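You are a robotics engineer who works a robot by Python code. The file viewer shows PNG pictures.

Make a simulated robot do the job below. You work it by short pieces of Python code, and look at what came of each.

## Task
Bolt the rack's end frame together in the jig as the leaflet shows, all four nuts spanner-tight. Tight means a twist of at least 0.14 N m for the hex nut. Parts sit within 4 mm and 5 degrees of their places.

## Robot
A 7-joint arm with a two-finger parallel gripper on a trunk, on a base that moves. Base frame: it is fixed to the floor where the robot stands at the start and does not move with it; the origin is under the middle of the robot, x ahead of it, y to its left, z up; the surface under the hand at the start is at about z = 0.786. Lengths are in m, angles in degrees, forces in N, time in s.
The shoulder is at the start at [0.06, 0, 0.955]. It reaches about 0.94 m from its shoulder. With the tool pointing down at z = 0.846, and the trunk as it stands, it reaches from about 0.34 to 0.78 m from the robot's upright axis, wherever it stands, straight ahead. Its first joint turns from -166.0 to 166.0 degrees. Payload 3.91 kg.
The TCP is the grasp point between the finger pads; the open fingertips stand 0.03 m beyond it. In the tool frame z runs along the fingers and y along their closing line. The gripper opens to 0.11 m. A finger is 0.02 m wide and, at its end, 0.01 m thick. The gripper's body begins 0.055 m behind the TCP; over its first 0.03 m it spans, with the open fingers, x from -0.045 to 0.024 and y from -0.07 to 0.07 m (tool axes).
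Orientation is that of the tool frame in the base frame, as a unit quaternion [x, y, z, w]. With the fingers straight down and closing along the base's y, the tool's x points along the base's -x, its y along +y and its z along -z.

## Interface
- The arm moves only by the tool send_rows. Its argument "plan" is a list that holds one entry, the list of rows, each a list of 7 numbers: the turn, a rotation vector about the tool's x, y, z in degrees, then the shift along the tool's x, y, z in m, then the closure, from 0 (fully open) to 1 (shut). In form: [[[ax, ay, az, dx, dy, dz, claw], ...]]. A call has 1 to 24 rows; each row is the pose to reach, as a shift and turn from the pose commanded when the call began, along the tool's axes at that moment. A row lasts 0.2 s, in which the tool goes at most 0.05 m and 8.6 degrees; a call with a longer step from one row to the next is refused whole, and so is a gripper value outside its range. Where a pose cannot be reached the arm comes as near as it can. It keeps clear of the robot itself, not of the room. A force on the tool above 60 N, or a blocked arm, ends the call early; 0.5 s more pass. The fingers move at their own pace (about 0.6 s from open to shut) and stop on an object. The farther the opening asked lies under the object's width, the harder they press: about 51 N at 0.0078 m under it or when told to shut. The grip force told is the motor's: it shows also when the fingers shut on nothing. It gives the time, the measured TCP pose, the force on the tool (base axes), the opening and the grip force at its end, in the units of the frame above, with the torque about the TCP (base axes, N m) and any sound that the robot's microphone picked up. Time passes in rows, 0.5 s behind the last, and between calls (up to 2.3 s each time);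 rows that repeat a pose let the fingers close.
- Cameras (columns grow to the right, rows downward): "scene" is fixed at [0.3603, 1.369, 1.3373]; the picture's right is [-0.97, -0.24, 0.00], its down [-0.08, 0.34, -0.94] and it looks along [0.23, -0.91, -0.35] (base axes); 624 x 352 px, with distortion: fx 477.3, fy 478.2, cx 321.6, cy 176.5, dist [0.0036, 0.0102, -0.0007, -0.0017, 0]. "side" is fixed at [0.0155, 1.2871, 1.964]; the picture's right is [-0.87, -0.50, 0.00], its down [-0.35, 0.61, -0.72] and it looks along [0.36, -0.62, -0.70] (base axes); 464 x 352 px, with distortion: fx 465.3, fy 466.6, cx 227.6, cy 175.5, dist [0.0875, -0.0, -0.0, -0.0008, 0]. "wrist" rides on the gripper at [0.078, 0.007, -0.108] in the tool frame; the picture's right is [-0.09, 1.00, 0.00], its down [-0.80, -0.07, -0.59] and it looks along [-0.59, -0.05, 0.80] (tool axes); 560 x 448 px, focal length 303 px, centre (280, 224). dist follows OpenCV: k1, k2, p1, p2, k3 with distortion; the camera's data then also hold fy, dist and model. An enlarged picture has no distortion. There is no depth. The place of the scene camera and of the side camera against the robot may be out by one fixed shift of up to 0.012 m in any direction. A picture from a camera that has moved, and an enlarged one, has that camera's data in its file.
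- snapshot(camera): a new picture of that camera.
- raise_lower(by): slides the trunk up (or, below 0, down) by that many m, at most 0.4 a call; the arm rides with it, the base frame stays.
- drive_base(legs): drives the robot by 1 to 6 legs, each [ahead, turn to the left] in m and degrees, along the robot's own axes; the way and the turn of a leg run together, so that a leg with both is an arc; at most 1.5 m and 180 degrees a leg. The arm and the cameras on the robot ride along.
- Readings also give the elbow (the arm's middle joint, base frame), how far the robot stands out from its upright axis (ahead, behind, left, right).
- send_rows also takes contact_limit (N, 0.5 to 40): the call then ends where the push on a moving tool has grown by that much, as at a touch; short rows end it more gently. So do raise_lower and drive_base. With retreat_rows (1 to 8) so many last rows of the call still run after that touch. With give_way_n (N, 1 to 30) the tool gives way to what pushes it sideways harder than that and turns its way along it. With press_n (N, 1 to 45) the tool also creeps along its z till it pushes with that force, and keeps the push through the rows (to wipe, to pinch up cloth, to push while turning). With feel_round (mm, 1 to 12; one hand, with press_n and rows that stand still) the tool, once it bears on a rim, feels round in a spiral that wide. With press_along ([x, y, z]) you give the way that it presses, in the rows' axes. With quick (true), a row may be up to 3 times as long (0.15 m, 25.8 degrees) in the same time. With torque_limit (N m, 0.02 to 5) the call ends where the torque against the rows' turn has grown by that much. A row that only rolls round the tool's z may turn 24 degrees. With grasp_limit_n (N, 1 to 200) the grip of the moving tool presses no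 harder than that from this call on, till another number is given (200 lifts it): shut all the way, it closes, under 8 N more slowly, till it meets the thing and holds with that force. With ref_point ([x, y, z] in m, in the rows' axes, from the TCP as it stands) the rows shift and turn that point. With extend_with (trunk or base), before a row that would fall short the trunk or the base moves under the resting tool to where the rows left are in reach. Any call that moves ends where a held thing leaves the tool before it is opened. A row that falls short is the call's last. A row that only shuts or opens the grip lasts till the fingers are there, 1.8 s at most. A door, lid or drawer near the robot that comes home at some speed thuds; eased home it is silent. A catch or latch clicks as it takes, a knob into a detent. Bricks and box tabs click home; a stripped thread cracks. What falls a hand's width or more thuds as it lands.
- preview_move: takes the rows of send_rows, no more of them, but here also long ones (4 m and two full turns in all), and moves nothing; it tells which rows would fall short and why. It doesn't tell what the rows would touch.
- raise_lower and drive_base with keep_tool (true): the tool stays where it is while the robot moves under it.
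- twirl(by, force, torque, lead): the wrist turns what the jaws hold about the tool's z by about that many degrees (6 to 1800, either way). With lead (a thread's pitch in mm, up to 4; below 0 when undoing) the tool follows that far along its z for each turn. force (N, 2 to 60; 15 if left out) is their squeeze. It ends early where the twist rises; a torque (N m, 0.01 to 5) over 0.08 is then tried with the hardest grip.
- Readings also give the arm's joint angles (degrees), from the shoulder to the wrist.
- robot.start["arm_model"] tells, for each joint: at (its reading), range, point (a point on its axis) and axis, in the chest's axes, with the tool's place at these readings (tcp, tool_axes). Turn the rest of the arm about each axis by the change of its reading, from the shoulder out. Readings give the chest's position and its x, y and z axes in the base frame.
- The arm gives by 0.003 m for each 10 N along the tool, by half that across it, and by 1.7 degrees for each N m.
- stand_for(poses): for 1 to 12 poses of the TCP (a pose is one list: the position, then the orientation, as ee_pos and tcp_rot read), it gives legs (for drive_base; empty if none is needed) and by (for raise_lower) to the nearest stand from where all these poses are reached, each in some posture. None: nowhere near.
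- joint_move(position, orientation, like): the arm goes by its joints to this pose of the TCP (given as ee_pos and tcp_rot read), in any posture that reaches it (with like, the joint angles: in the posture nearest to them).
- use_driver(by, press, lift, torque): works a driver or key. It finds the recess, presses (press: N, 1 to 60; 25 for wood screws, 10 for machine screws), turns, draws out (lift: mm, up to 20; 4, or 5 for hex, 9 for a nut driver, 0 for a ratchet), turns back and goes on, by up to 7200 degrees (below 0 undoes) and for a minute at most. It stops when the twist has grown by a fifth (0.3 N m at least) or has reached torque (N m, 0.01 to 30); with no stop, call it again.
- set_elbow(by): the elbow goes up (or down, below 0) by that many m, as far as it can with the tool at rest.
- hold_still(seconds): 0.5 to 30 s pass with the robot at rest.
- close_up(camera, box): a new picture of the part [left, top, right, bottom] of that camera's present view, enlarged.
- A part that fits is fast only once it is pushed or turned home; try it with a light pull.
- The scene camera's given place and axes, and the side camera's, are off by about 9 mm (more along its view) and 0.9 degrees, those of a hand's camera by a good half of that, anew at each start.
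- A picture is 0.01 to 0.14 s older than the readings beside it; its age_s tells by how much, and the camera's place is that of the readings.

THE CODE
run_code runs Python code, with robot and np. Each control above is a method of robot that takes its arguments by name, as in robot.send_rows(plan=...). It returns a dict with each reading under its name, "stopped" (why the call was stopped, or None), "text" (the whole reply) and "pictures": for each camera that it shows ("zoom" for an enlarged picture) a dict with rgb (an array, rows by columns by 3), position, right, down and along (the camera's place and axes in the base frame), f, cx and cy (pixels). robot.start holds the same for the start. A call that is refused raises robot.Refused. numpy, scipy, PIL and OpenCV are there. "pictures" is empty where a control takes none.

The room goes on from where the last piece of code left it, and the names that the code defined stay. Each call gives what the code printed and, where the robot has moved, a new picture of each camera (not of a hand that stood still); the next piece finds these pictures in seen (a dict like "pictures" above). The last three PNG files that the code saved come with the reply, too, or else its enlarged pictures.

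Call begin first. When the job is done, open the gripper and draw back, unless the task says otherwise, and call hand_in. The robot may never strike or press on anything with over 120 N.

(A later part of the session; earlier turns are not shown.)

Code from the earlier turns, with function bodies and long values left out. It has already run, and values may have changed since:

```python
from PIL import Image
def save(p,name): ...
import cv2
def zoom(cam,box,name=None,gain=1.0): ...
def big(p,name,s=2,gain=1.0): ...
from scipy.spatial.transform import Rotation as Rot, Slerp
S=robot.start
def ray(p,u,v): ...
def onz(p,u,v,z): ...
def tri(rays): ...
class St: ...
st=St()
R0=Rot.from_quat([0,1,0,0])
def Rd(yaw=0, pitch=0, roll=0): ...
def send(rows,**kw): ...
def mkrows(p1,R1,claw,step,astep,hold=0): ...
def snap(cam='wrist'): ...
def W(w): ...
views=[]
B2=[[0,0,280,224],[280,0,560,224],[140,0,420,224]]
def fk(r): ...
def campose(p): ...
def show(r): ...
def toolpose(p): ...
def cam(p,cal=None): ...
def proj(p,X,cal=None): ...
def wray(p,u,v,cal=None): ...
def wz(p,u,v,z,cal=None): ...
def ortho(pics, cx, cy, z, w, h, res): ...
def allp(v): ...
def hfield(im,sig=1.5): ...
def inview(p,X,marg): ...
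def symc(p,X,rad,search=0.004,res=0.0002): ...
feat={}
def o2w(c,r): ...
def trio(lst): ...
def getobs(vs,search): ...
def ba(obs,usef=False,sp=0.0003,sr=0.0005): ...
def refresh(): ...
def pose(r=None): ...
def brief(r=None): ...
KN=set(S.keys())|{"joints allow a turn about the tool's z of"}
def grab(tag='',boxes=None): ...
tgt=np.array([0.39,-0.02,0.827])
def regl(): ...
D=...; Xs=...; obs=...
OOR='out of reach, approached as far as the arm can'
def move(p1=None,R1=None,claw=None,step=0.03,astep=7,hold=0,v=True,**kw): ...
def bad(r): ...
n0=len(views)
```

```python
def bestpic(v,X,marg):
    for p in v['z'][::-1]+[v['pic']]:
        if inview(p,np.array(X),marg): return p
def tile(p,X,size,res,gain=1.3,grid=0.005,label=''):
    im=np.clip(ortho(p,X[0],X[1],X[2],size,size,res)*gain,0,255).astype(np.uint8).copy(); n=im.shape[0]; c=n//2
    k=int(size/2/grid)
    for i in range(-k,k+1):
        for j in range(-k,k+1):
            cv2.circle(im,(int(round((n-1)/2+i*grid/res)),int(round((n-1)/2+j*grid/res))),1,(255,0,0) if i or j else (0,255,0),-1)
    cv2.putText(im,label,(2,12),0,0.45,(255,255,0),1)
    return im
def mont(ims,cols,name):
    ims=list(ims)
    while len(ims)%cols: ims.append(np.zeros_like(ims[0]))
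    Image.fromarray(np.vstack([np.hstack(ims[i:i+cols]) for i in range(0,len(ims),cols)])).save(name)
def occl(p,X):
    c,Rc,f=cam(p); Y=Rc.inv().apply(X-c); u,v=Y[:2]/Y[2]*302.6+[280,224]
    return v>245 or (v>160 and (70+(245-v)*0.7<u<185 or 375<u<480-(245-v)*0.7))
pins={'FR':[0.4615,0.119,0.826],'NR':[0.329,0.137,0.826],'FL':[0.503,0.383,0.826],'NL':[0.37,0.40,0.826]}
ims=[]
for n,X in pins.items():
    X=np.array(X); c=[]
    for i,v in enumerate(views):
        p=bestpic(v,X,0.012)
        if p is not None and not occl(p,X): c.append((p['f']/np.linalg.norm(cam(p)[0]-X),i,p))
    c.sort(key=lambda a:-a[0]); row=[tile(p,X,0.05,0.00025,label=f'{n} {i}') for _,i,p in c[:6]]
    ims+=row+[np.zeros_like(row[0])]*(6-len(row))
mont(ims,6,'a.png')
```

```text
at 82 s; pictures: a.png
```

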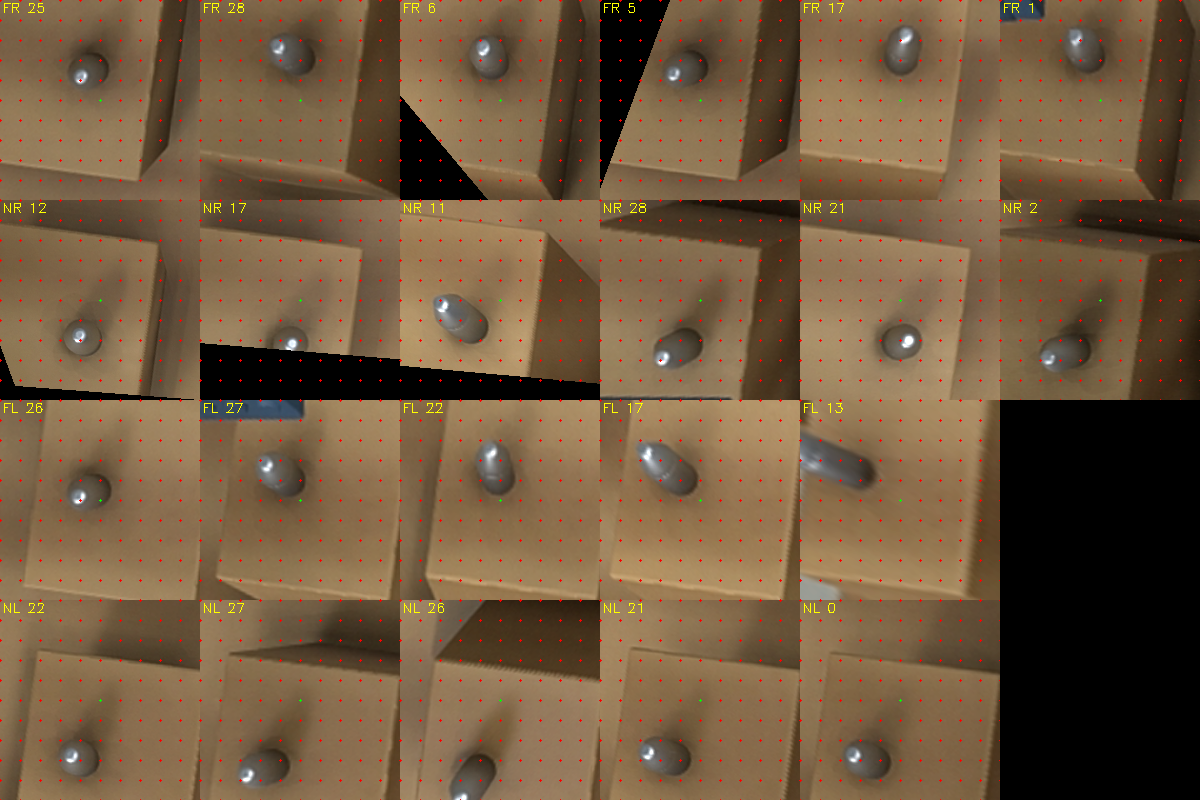

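```python
def tt(X,lst,n=200,res=0.00025):
    rays=[]
    for i,c,r in lst:
        Y=np.array(X)+[-(r-(n-1)/2)*res,-(c-(n-1)/2)*res,0]; o=cam(views[i]['pic'] if isinstance(i,int) else i)[0]; d=Y-o
        rays.append((o,d/np.linalg.norm(d)))
    Xo,e=tri(rays); return Xo,np.round(np.array(e)*1000,2)
print('FR corner',tt(pins['FR'],[(25,139,180),(28,145,172),(6,137,173),(5,137,179),(17,143,170),(1,135,170)]))
print('NR corner',tt(pins['NR'],[(12,158,43),(17,161,48),(11,146,33),(28,161,48),(21,169,48),(2,150,53)]))
print('FL corner',tt(pins['FL'],[(26,24,185),(27,17,177),(22,26,175),(17,11,175)]))
print('NL corner',tt(pins['NL'],[(22,38,50),(27,30,53),(26,35,58),(21,31,47),(0,30,52)]))
print('FR tip',tt(pins['FR'],[(25,80,77),(28,77,47),(6,83,47),(5,72,74),(17,106,34),(1,74,33)]))
print('NR tip',tt(pins['NR'],[(12,79,135),(17,91,143),(11,40,102),(28,61,159),(21,107,141),(2,46,159)]))
print('FL tip',tt(pins['FL'],[(26,78,96),(27,64,62),(22,92,48),(17,43,48)]))
print('NL tip',tt(pins['NL'],[(22,72,155),(27,45,176),(21,47,151),(0,54,153)]))
```

```text
FR corner (array([0.4425, 0.1085, 0.8288]), array([0.45, 1.92, 0.7 , 0.31, 0.15, 0.96]))
NR corner (array([0.3418, 0.1215, 0.8309]), array([0.76, 0.68, 1.01, 2.11, 0.75, 0.94]))
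FL corner (array([0.482 , 0.4007, 0.8302]), array([0.68, 0.48, 0.43, 0.72]))
NL corner (array([0.3818, 0.4151, 0.829 ]), array([0.61, 0.31, 0.41, 0.54, 1.02]))
FR tip (array([0.4697, 0.1195, 0.8412]), array([0.51, 1.96, 0.85, 0.14, 0.48, 1.55]))
NR tip (array([0.318 , 0.1393, 0.8432]), array([0.7 , 0.51, 0.85, 2.09, 0.58, 1.56]))
FL tip (array([0.5053, 0.3826, 0.8421]), array([0.59, 0.63, 0.82, 0.89]))
NL tip (array([0.3538, 0.403 , 0.8424]), array([0.5 , 0.44, 0.38, 0.74]))
at 82 s; pictures: none, as the robot has not moved
```

```python
def viewsof(X,marg=0.012,k=6):
    X=np.array(X); c=[]
    for i,v in enumerate(views):
        p=bestpic(v,X,marg)
        if p is not None and not occl(p,X): c.append((p['f']/np.linalg.norm(cam(p)[0]-X),i,p))
    c.sort(key=lambda a:-a[0]); return [(i,p) for _,i,p in c[:k]]
ims=[]
XA=[0.513,-0.022,0.80]; XB=[0.497,-0.122,0.80]
for X in [XA,XB]:
    ims+=[tile(p,X,0.05,0.000167,label=f'{i}') for i,p in viewsof(X,k=8)]
print(ims[0].shape)
mont(ims,4,'a.png')
```

```text
(299, 299, 3)
at 82 s; pictures: a.png
```

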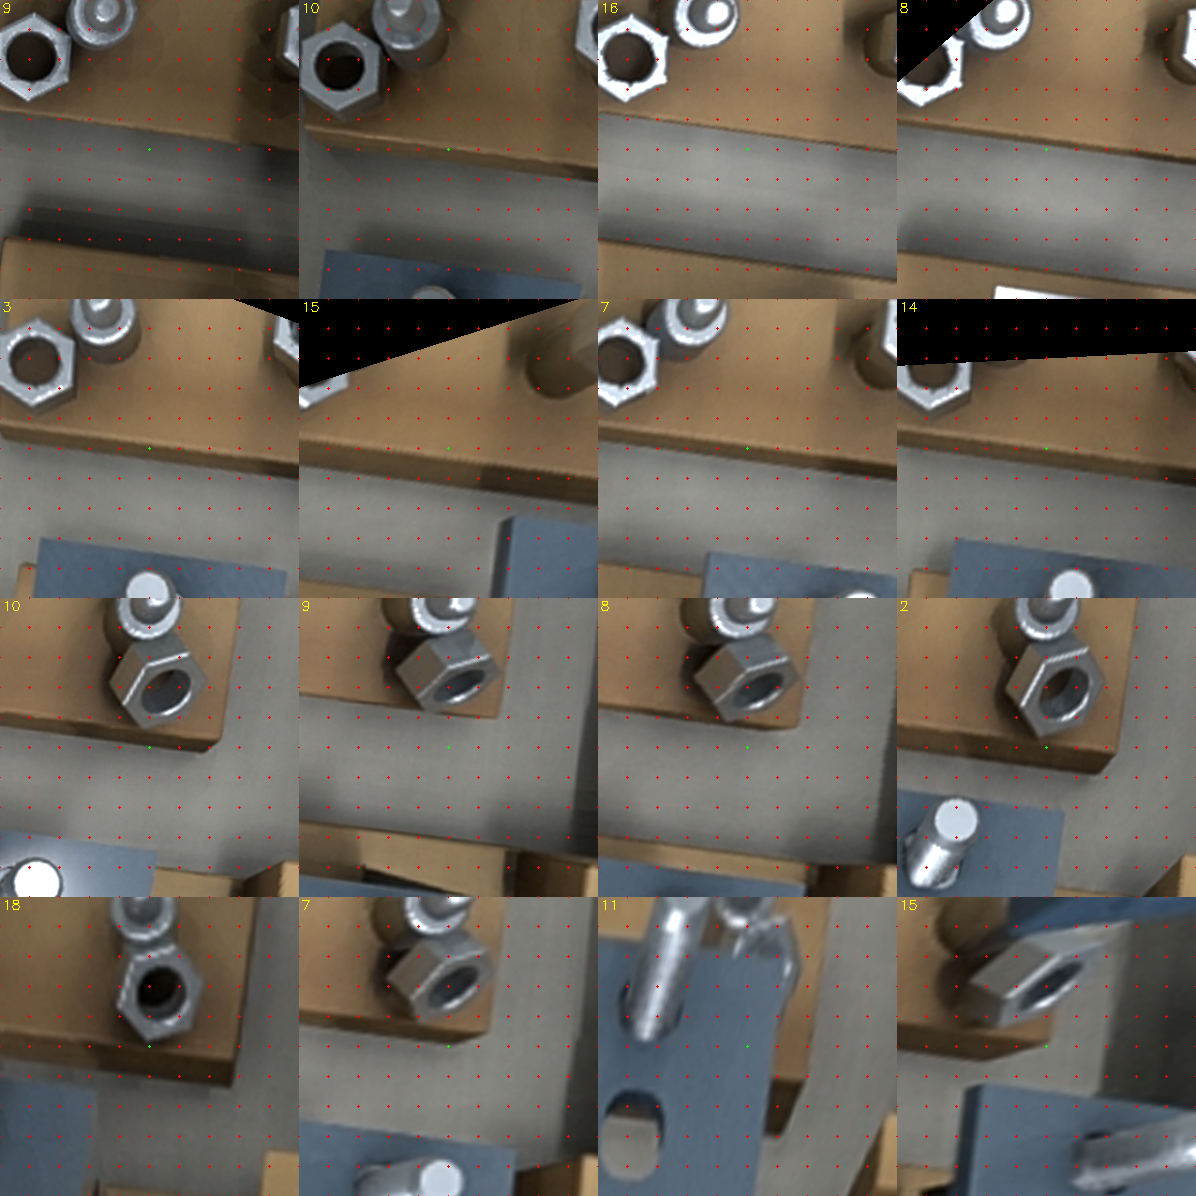

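```python
def PQ(pos,yaw): return [float(x) for x in pos]+[float(x) for x in Rd(yaw).as_quat()]
ps=[PQ([0.28,0.144,0.86],y) for y in (-60,0,60)]+[PQ([0.28,0.144,0.95],0),PQ([0.64,0.25,0.84],82),PQ([0.54,0.377,0.86],0),PQ([0.30,0.276,0.84],82),PQ([0.35,-0.01,0.84],-8),PQ([0.35,-0.14,0.84],-8),PQ([0.35,-0.01,0.84],172)]
for q in ps: print(np.round(q[:3],3),robot.stand_for(poses=[q])['text'].replace('\n',' '))
print(robot.stand_for(poses=ps)['text'])
big(zoom('scene',[380,140,490,215]),'a.png',2,1.7)
big(zoom('side',[270,100,380,185]),'b.png',2,1.2)
```

```text
[0.28  0.144 0.86 ] legs: [] by: 0.0
[0.28  0.144 0.86 ] legs: [] by: 0.0
[0.28  0.144 0.86 ] legs: [] by: 0.0
[0.28  0.144 0.95 ] legs: [] by: 0.0
[0.64 0.25 0.84] legs: [[0.0, 45.0], [0.1061, 0.0], [0.0, -45.0]] by: -0.1
[0.54  0.377 0.86 ] legs: [[0.0, -90.0], [-0.075, 0.0], [0.0, 90.0]] by: 0.0
[0.3   0.276 0.84 ] legs: [] by: 0.0
[ 0.35 -0.01  0.84] legs: [] by: 0.0
[ 0.35 -0.14  0.84] legs: [] by: 0.0
[ 0.35 -0.01  0.84] legs: [] by: 0.0
legs: [[0.075, 0.0]]
by: -0.1
at 82 s; pictures: scene, wrist, side, a.png, b.png
```

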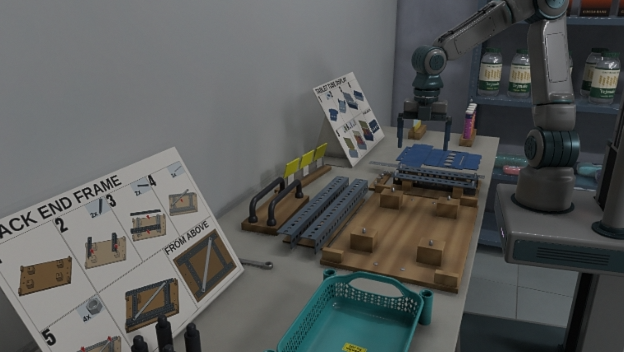

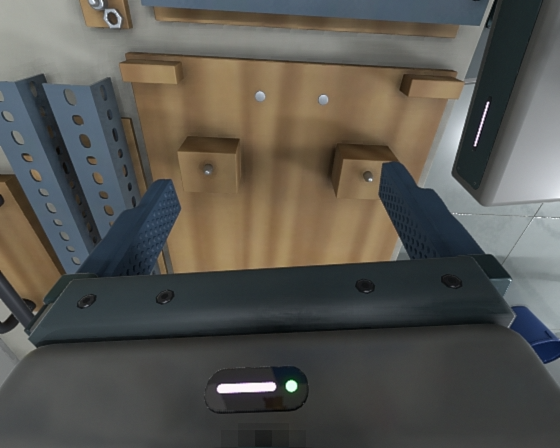

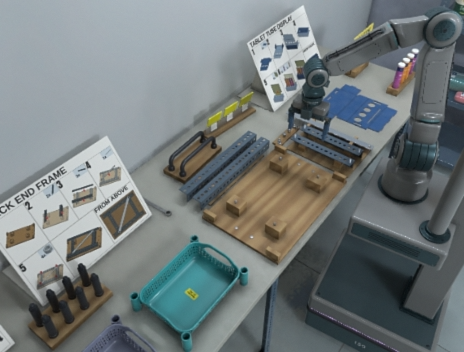

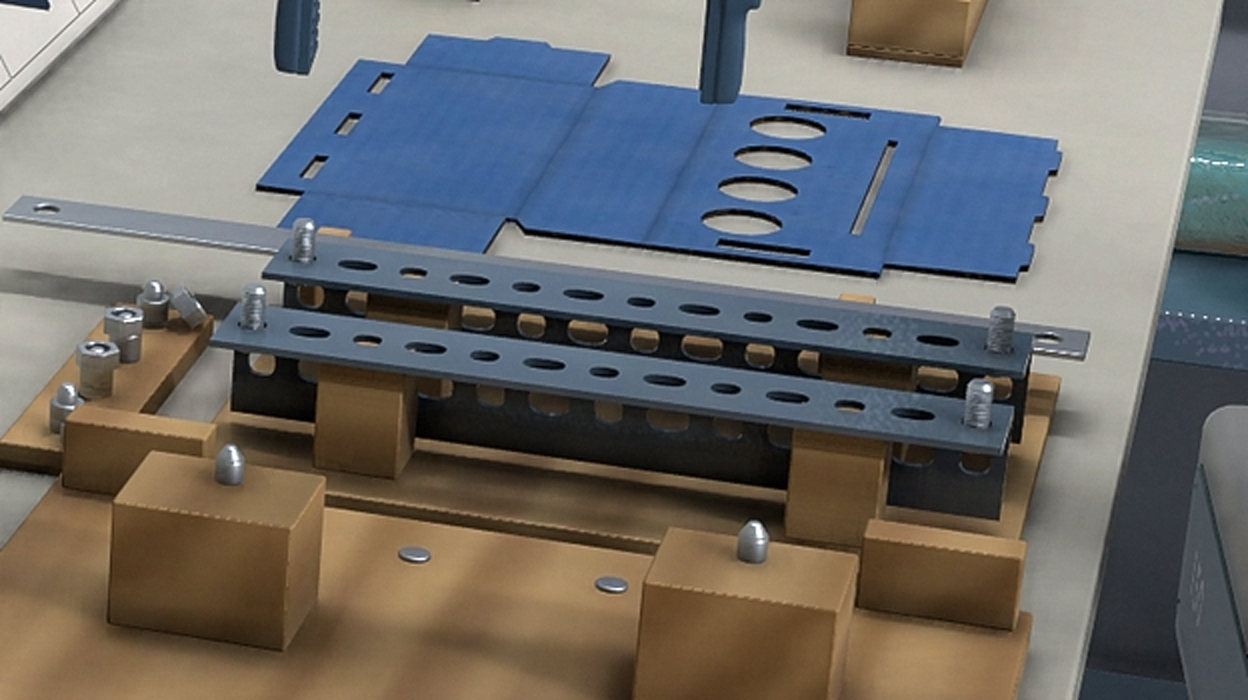

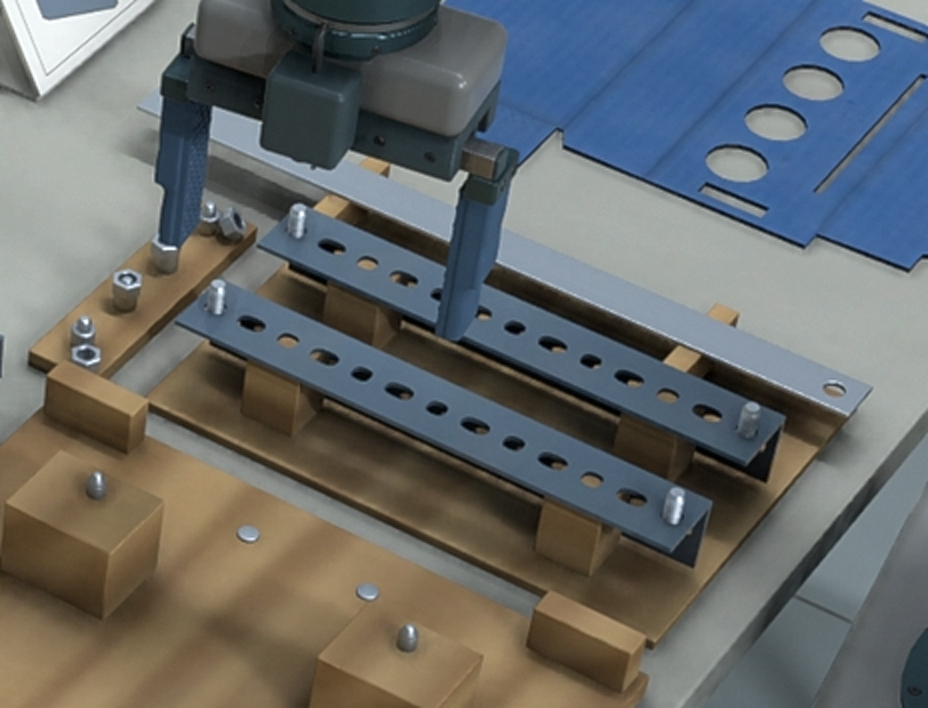

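```python
def prev(p1,R1):
    rows=mkrows(p1,R1,st.claw,0.1,20)
    return robot.preview_move(plan=[[[float(x) for x in r] for r in rows]])['text']
for pos,y in [([0.64,0.23,0.84],82),([0.54,0.377,0.86],0),([0.28,0.144,0.86],0),([0.28,0.144,0.95],0),([0.30,0.276,0.84],82),([0.43,0.39,0.84],172)]:
    print(pos,prev(pos,Rd(y)))
X=feat['a3'][0]
mont([tile(p,X,0.06,0.00015,label=f'{i}') for i,p in viewsof(X,0.03,k=6)],3,'a.png')
```

```text
[0.64, 0.23, 0.84] every row is in reach
[0.54, 0.377, 0.86] every row is in reach
[0.28, 0.144, 0.86] every row is in reach
[0.28, 0.144, 0.95] every row is in reach
[0.3, 0.276, 0.84] every row is in reach
[0.43, 0.39, 0.84] every row is in reach
at 82 s; pictures: scene, wrist, side, a.png
```

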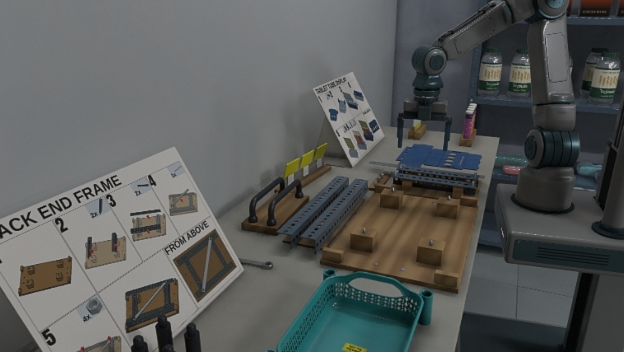

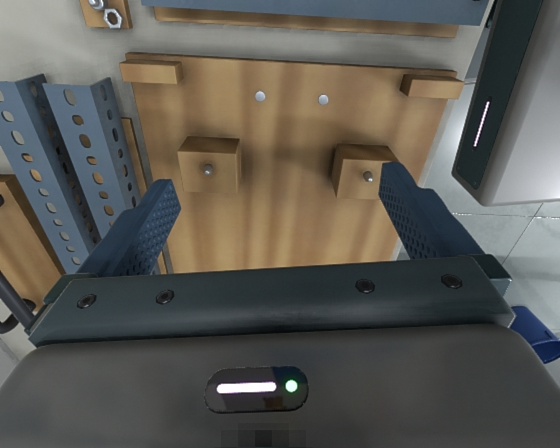

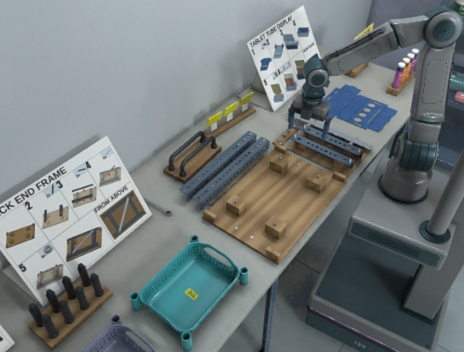

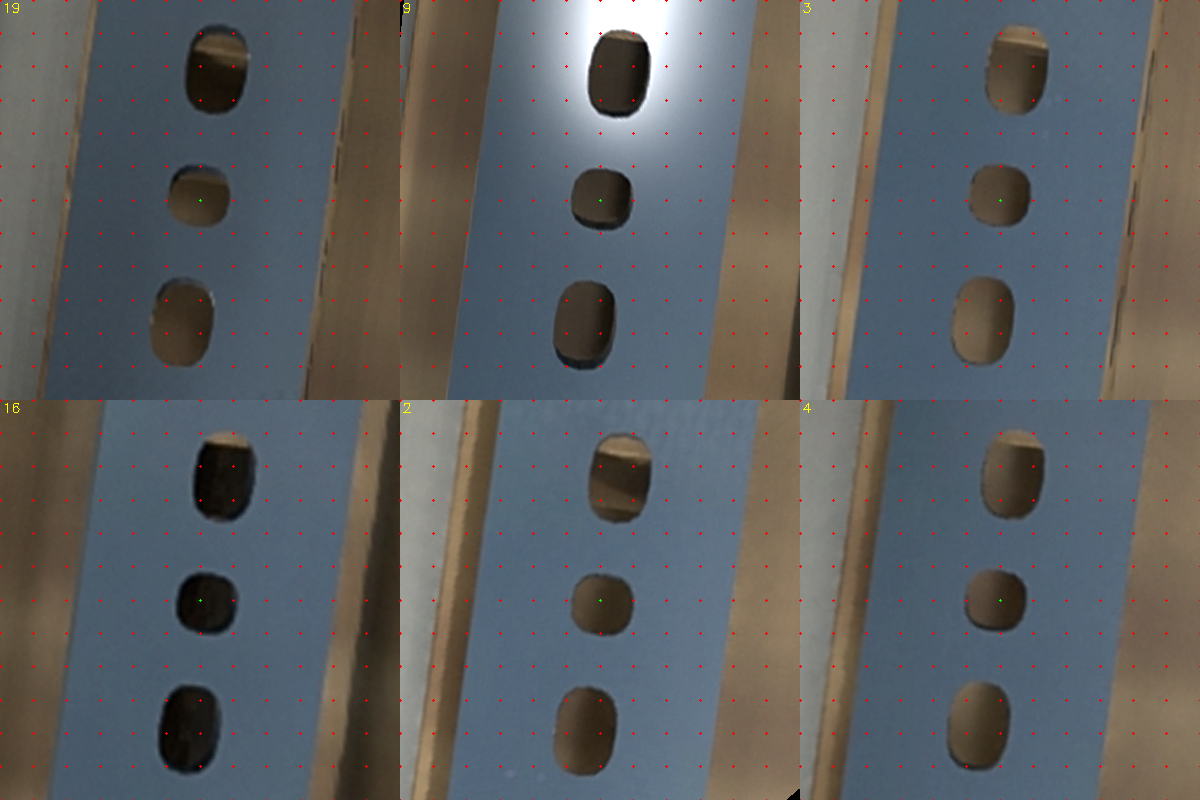

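```python
YAW=-7.75
ex=np.array([np.cos(np.radians(YAW)),np.sin(np.radians(YAW)),0]); ey=np.array([-ex[1],ex[0],0]); ez=np.array([0,0,1.])
def atz(X,z): return np.array([X[0],X[1],z])
gA=feat['a5'][0]-ex*0.008
move(atz(gA,0.97),Rd(YAW),claw=W(0.062))
r=move(atz(gA,0.885),Rd(YAW),hold=2); print(r['joint angles'])
v=grab('preA',B2)
def holes(v,Xs,rads,search=0.003):
    out=[]
    for X,rad in zip(Xs,rads):
        X=np.array(X)
        if occl(v['pic'],X): out.append(None); continue
        p=bestpic(v,X,rad+0.002)
        if p is None: out.append(None); continue
        Y,sc=symc(p,X,rad,search); out.append(Y if sc>0.5 else None)
    return out
H=holes(v,[feat[f'a{k}'][0] for k in range(10)],[feat[f'a{k}'][1] for k in range(10)])
p,R=pose()
for k,h in enumerate(H):
    if h is not None: print(k,h,(h-feat[f'a{k}'][0])*1000,R.inv().apply(h-p))
```

```text
t 84.8 p [ 0.3563 -0.0088  0.9695] rpy [ 0.24 -0.25 -7.61] F [-0.1, 0.5, 0.0] T [0.01, 0.01, 0.02] w 0.0619 g 0.1 stop None 
t 86.0 p [ 0.3556 -0.008   0.8882] rpy [ 0.08  0.1  -7.49] F [0.0, 0.0, -0.6] T [-0.04, -0.01, -0.04] w 0.0619 g 0.0 stop None {'mean force': [0.41, -0.28, -0.66]}
[112.9, -0.7, 111.1, 139.2, 1.1, 40.7, 5.0]
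2 [ 0.4224 -0.0179  0.8279] [ 1.2 -0.1  0. ] [-0.0676 -0.0011  0.0601]
3 [ 0.4028 -0.0154  0.8279] [ 0.5 -0.2  0. ] [-0.0479 -0.0012  0.0602]
4 [ 0.3841 -0.0127  0.8279] [ 0.6 -0.1  0. ] [-0.029  -0.001   0.0602]
5 [ 0.3651 -0.0101  0.8279] [0.5 0.  0. ] [-0.0098 -0.0008  0.0603]
6 [ 0.346  -0.0076  0.8279] [ 0.3 -0.1  0. ] [ 0.0094 -0.0009  0.0603]
7 [ 0.3271 -0.0049  0.8279] [0.2 0.  0. ] [ 0.0285 -0.0007  0.0603]
8 [ 0.3084 -0.0024  0.8279] [ 0.4 -0.1  0. ] [ 0.0473 -0.0007  0.0604]
9 [0.2894 0.0002 0.8279] [0.2 0.  0. ] [ 0.0666 -0.0005  0.0604]
at 86 s; pictures: scene, wrist, side, 249_zoom.png, 250_zoom.png, 251_zoom.png
```

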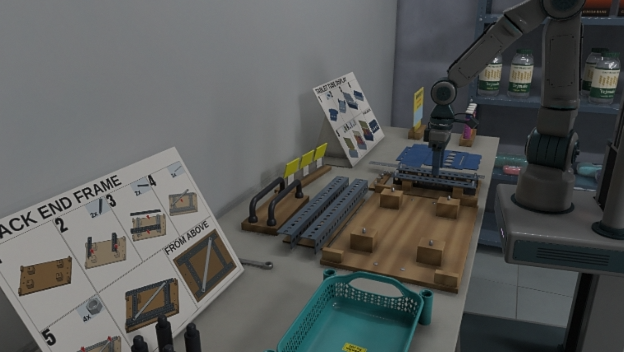

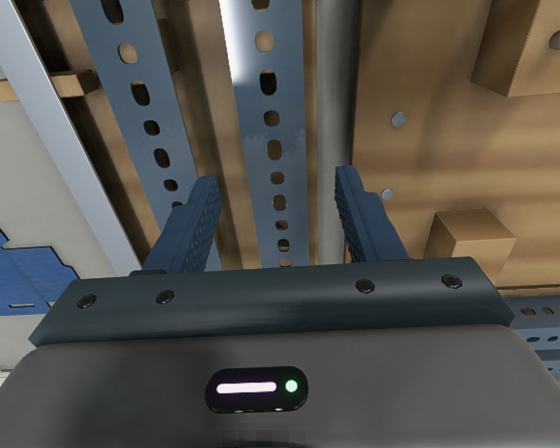

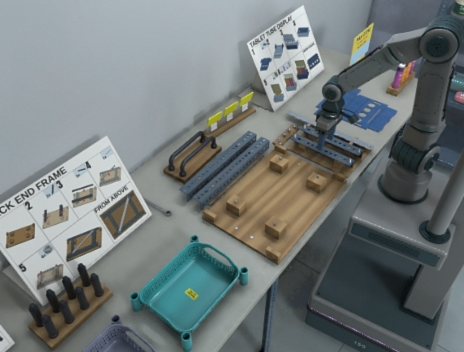

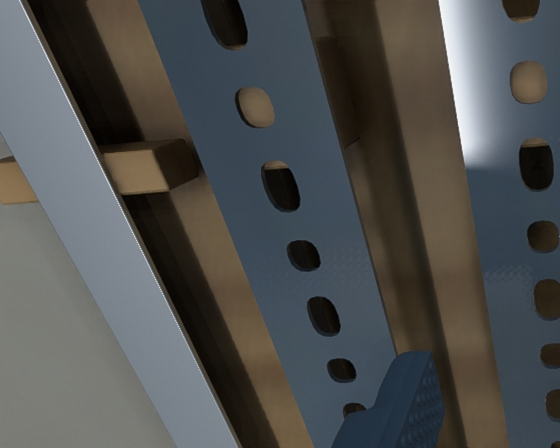

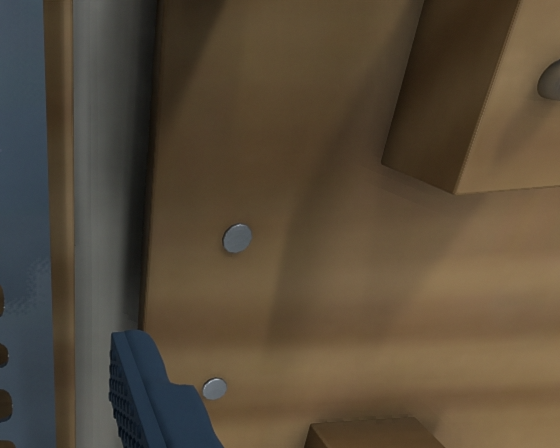

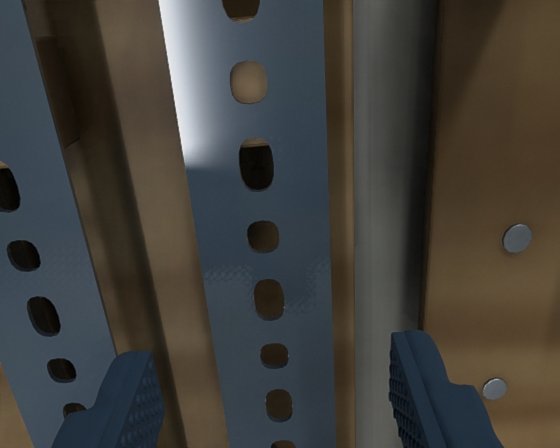

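```python
def goto(p1,R1=None,tol=0.0005,atol=0.2,n=3,**kw):
    kw.setdefault('hold',1); vv=kw.pop('v',True)
    for i in range(n):
        r=move(p1,R1,v=False,**kw)
        p,R=pose()
        if bad(r): break
        if np.linalg.norm(p-p1)<tol and (R1 is None or (R.inv()*R1).magnitude()<np.radians(atol)): break
    if vv: brief()
    return r
def grip(claw,n=5,**kw):
    r=send([[0,0,0,0,0,0,claw]]*n,**kw); brief(); return r
r=goto(atz(gA,0.843),Rd(YAW),contact_limit=6)
if not bad(r):
    r=grip(1.0,6); print(r['text'])
```

```text
t 89.8 p [ 0.3556 -0.0078  0.844 ] rpy [-0.23 -0.47 -7.44] F [0.9, 0.3, 0.3] T [-0.01, 0.01, -0.02] w 0.0619 g 0.0 stop None 
t 91.4 p [ 0.3557 -0.0078  0.8442] rpy [-0.28 -0.54 -7.52] F [1.1, 0.1, 0.2] T [-0.08, -0.26, 0.0] w 0.0375 g 51.4 stop None {'mean force': [0.04, 0.07, 0.45]}
time_s: 91.4
ee_pos: [0.355, -0.0071, 0.8437]
tcp_rot: [0.067, 0.998, -0.002, 0.005]
ft_force: [1.1, 0.1, 0.2]
mean force: [0.04, 0.07, 0.45]
ft_torque: [-0.08, -0.26, 0.0]
gripper_width: 0.0375
grip_force: 51.4
joint angles: [123.0, -12.7, 117.4, 142.3, 20.4, 32.9, -14.6]
elbow: [0.1439, 0.0673, 1.3237]
joints allow a turn about the tool's z of: [240.0, -170.0]
trunk travel left (down, up): [-0.4, 0.21]
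robot x, y, heading: [-0.0038, -0.0009, 0.3]
stands out: [0.411, 0.25, 0.258, 0.258]
chest position: [-0.0004, 0.0004, 0.9539]
chest axes: [[1.0, 0.0, 0.0], [0.0, 1.0, -0.0001], [0.0, 0.0001, 1.0]]
at 91 s; pictures: scene, wrist, side
```

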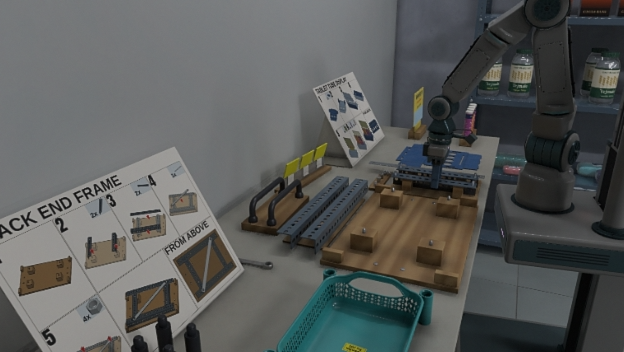

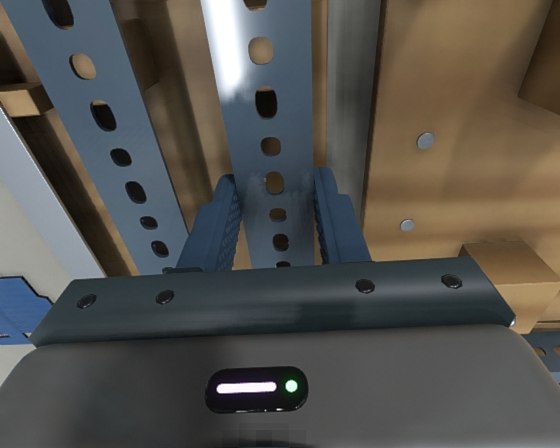

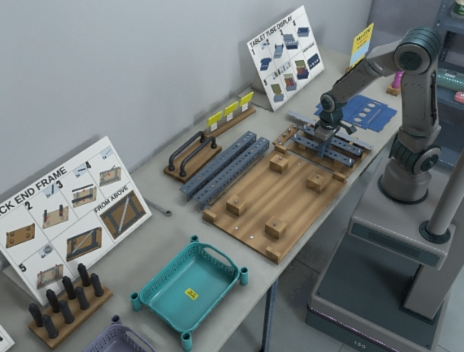

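```python
def holes_tool(v,ks=range(2,10),x0=-0.0098,z=0.0158,k0=5,pitch=0.01903):
    # hole centres in tool frame, assuming the rail's top at tool z
    pt,Rt=toolpose(v['pic']); out={}
    for k in ks:
        X=pt+Rt.apply([x0+(k-k0)*pitch,0,z])
        h=holes(v,[X],[0.0065 if k%2==0 else 0.005])[0]
        if h is not None: out[k]=Rt.inv().apply(h-pt)
    return out
v=grab('gripA',[[170,0,370,160],[170,110,370,270]]); H0=holes_tool(v); print(H0)
p,R=pose()
move(p+[0,0,0.015],R,step=0.004)
r=move(p+[0,0,0.085],R,step=0.015,hold=3)
v=grab('liftA',[[170,0,370,160],[170,110,370,270]]); H1=holes_tool(v); print(H1)
big(zoom('scene',[380,120,490,215]),'a.png',2,1.7)
```

```text
{4: array([-0.0275,  0.0001,  0.0158]), 5: array([-0.0086,  0.0002,  0.0158]), 6: array([0.0111, 0.0003, 0.0158]), 7: array([0.0297, 0.0003, 0.0158]), 8: array([0.0483, 0.0003, 0.0158]), 9: array([0.0676, 0.0002, 0.0158])}
t 92.5 p [ 0.3552 -0.0104  0.8597] rpy [-0.25 -0.45 -7.53] F [-0.5, 0.2, -2.7] T [0.03, 0.01, 0.0] w 0.0375 g 50.9 stop None 
t 94.2 p [ 0.3555 -0.0077  0.9285] rpy [-0.12 -0.33 -7.47] F [-0.3, -0.3, -2.7] T [0.05, 0.09, 0.04] w 0.0375 g 50.3 stop None {'mean force': [-0.07, -0.07, -2.86]}
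{4: array([-0.0263,  0.0002,  0.0158]), 5: array([-0.0086,  0.0002,  0.0158]), 6: array([0.0113, 0.    , 0.0158]), 7: array([0.03  , 0.0002, 0.0158]), 8: array([0.0488, 0.0002, 0.0158]), 9: array([0.0677, 0.0003, 0.0158])}
at 94 s; pictures: scene, wrist, side, a.png
```

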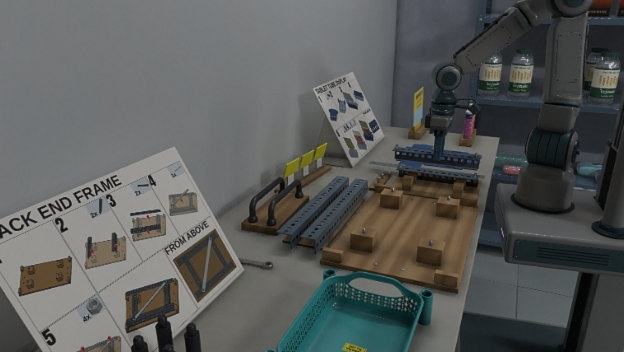

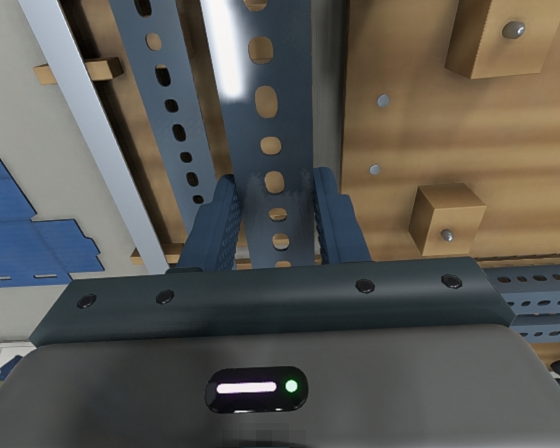

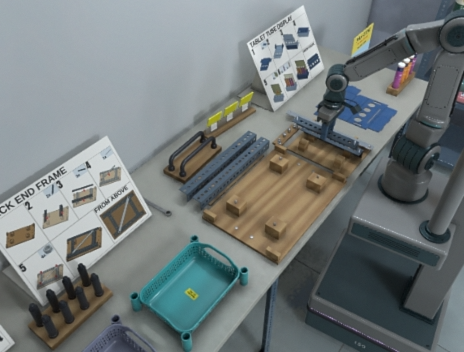

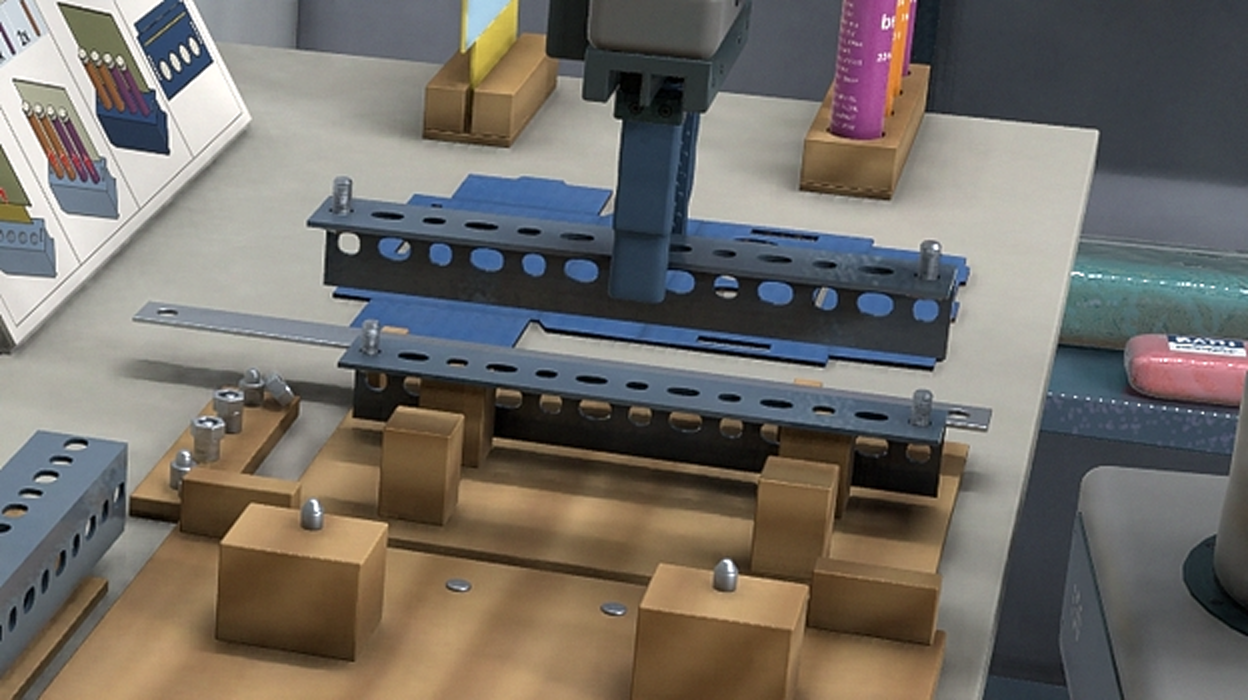

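```python
PIN={'FR':np.array([0.4697,0.1195,0.829]),'NR':np.array([0.318,0.1393,0.829]),'FL':np.array([0.5053,0.3826,0.829]),'NL':np.array([0.3538,0.403,0.829])}
mid=(PIN['FR']+PIN['NR'])/2
tA=mid-ex*0.0085
move(atz(tA,0.93),Rd(YAW),step=0.02,hold=2)
r=goto(atz(tA,0.895),Rd(YAW),step=0.01,hold=3); print(r['joint angles'])
v=grab('overA',[[200,0,330,104],[170,110,370,270]])
big(v['z'][0],'b.png',2,1.3)
big(zoom('scene',[375,155,475,215]),'a.png',2,1.7)
print(proj(v['z'][0],atz(PIN['NR'],0.842))*2)
```

```text
t 96.4 p [0.3855 0.1323 0.9309] rpy [-0.05 -0.12 -7.79] F [-0.1, 0.4, -3.4] T [0.04, 0.06, -0.01] w 0.0375 g 50.3 stop None {'mean force': [0.13, 0.46, -3.17]}
t 99.7 p [0.3855 0.1308 0.8942] rpy [ 0.01 -0.19 -7.85] F [0.4, 0.0, -2.4] T [0.07, 0.03, 0.03] w 0.0375 g 50.8 stop None {'mean force': [0.06, 0.11, -3.59]}
[105.6, -11.7, 122.9, 129.8, 13.9, 44.5, 15.8]
[[538.9849 340.2502]]
at 100 s; pictures: scene, wrist, side, b.png, a.png
```

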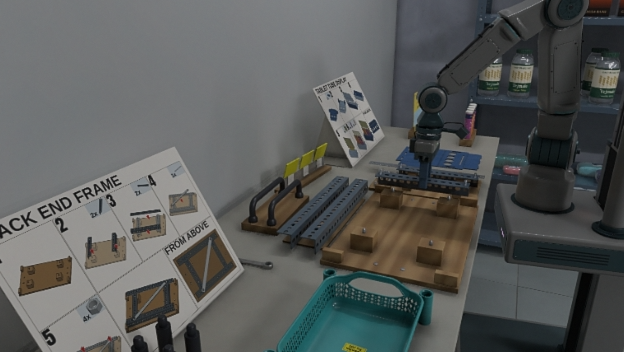

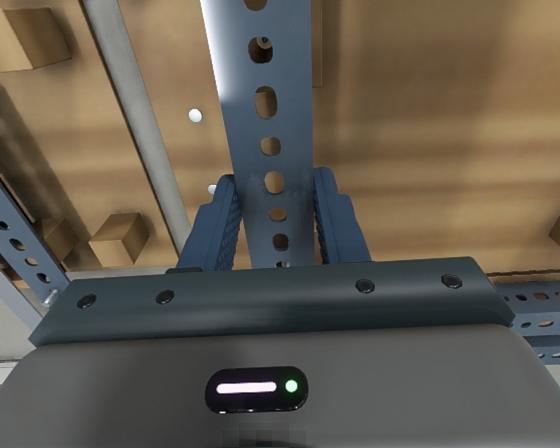

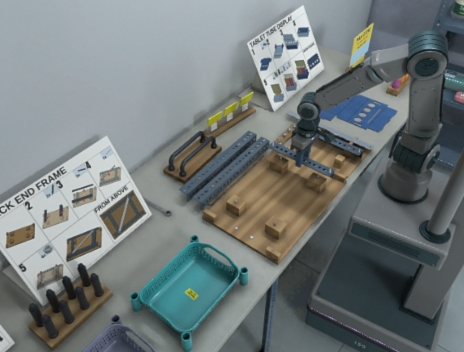

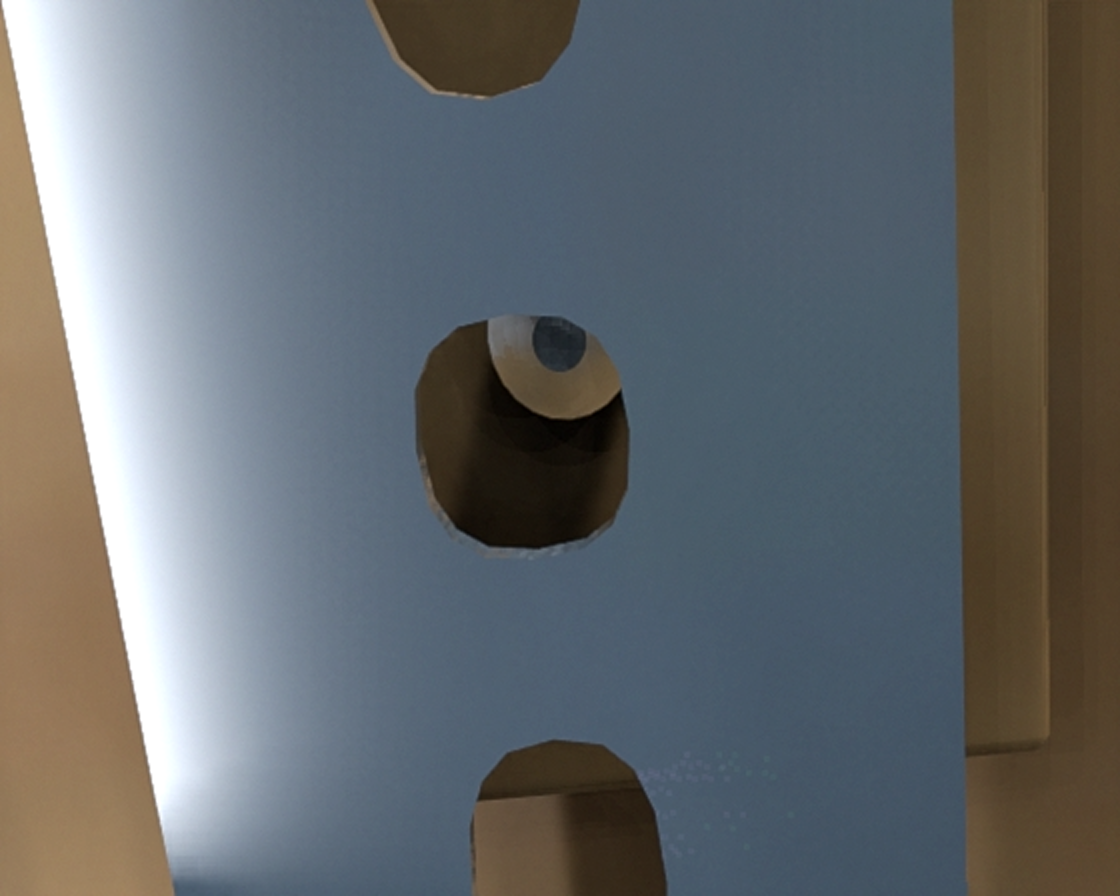

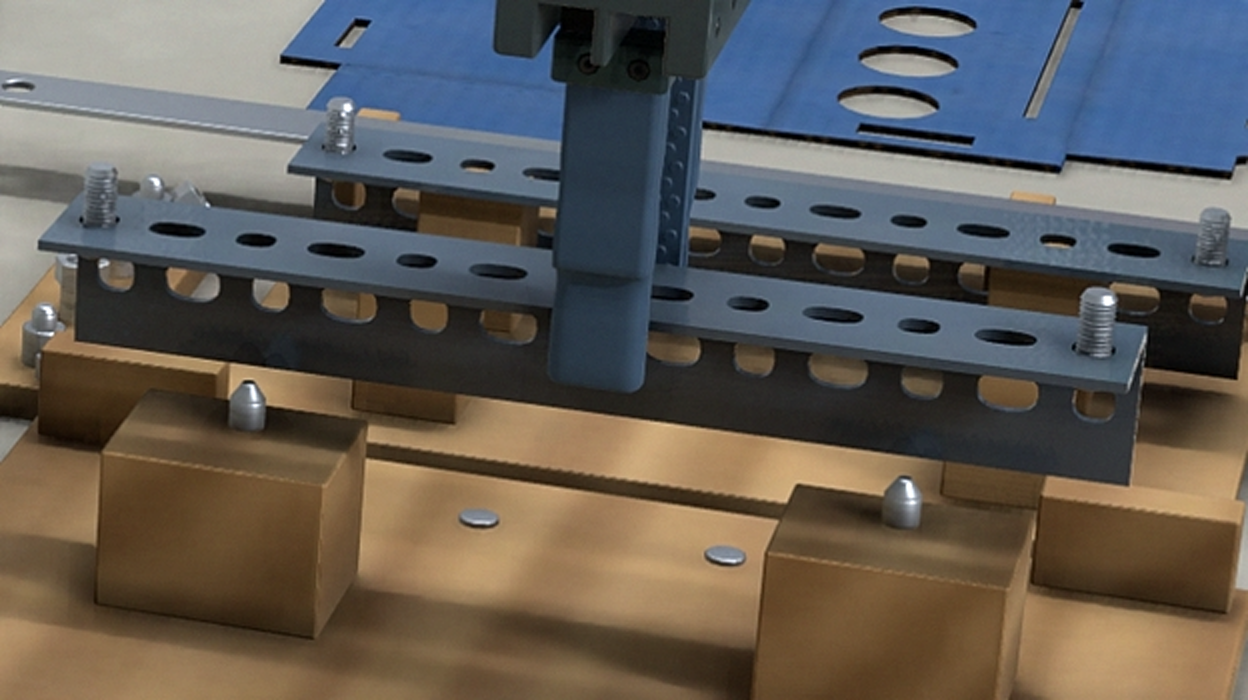

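```python
q=wz(v['z'][0],559/2-0.25,342/2-0.25,0.842); print(q)
tA=tA+np.array([0,0.0007,0])
r=goto(atz(tA,0.863),Rd(YAW),step=0.005,hold=3,contact_limit=4); print(r['joint angles'])
v=grab('overA',[[200,0,330,104]])
big(v['z'][0],'b.png',1,1.3)
big(zoom('scene',[375,165,475,215]),'a.png',2,1.7)
```

```text
[0.3183 0.1403 0.842 ]
t 103.9 p [0.3847 0.1313 0.863 ] rpy [ 0.04  0.08 -7.92] F [0.3, 0.3, -3.4] T [0.01, 0.03, -0.02] w 0.0375 g 51.0 stop None {'mean force': [0.19, 0.06, -3.51]}
[108.1, -17.1, 124.2, 131.7, 22.0, 40.7, 8.2]
at 104 s; pictures: scene, wrist, side, b.png, a.png
```

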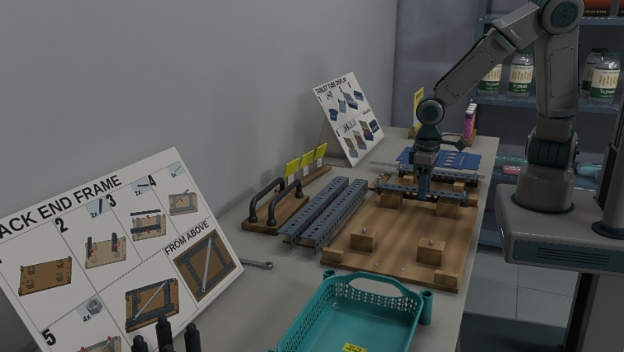

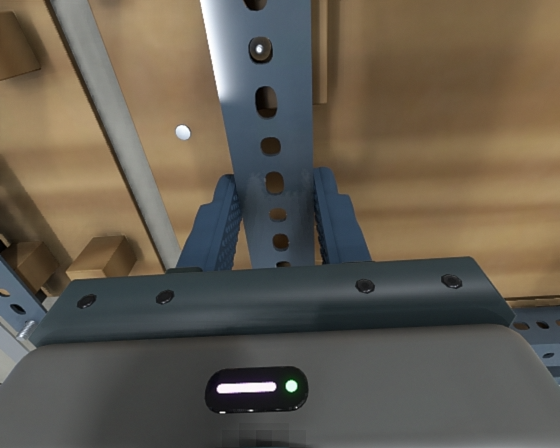

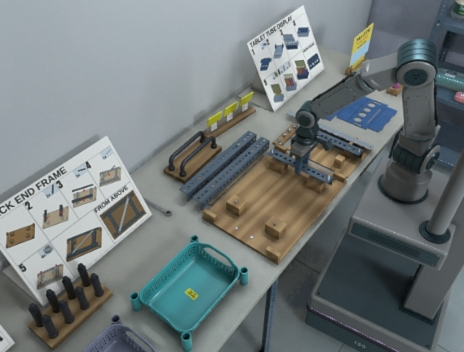

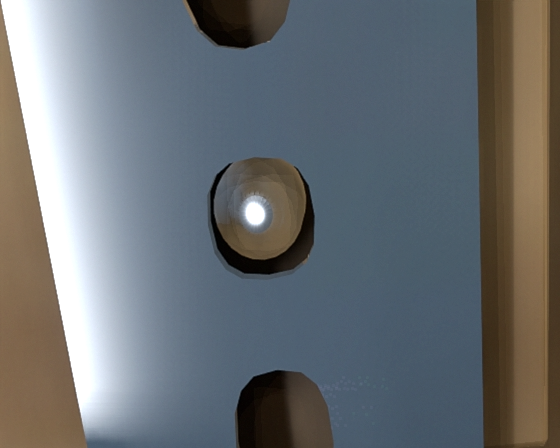

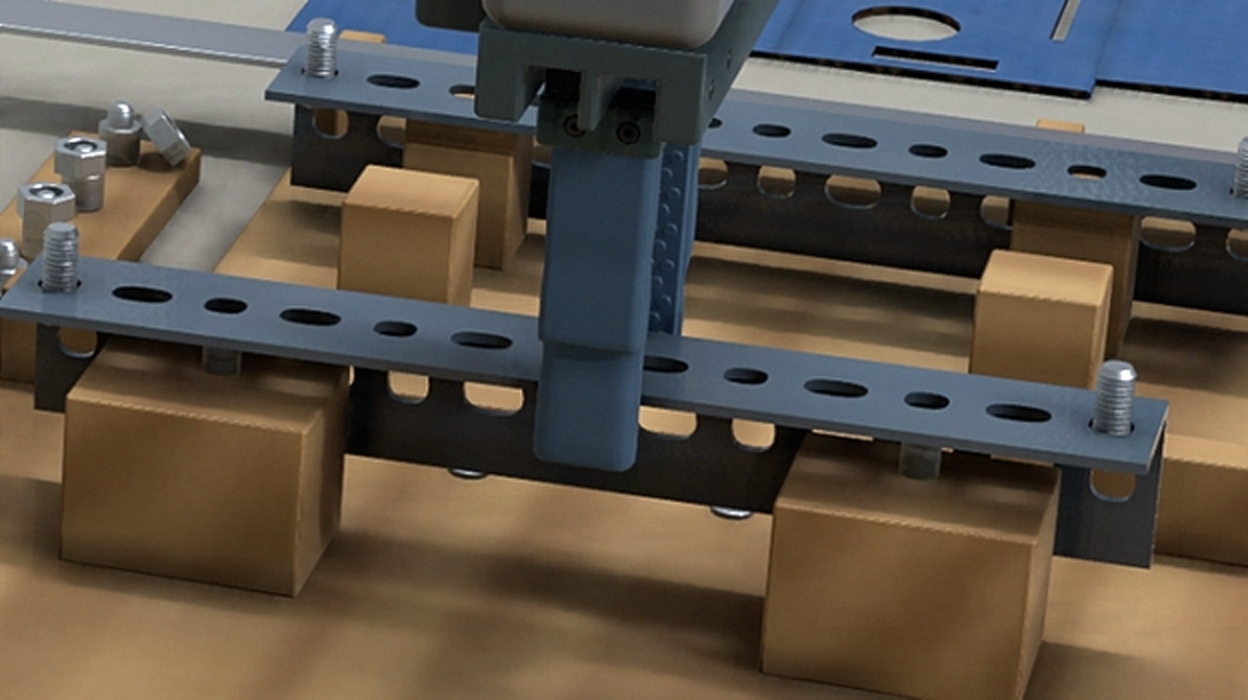

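```python
def down(d,step=0.002,hold=3,**kw):
    p,R=pose(); n=int(np.ceil(abs(d)/step)); dv=R.inv().apply([0,0,-d])
    rows=[[0,0,0]+list(dv*i/n)+[st.claw] for i in range(1,n+1)]
    r=send((rows+[rows[-1]]*hold)[:24],**kw); brief(); return r
r=down(0.020,contact_limit=5)
v=grab('downA',[[200,0,330,104]])
big(v['z'][0],'b.png',1,1.3)
big(zoom('scene',[375,165,475,215]),'a.png',2,1.7)
```

```text
t 106.2 p [0.3847 0.1296 0.8491] rpy [-0.23 -0.46 -7.88] F [-1.8, -0.5, -2.5] T [0.02, 0.0, 0.08] w 0.0376 g 51.0 stop stopped in row 9: the force on the tool changed by as much as was asked; the commanded pose now lies on the row's line, as far along as the tool got {'stopped in row 9': "the force on the tool changed by as much as was asked; the commanded pose now lies on the row's line, as far along as the tool got"}
at 106 s; pictures: scene, wrist, side, b.png, a.png
```

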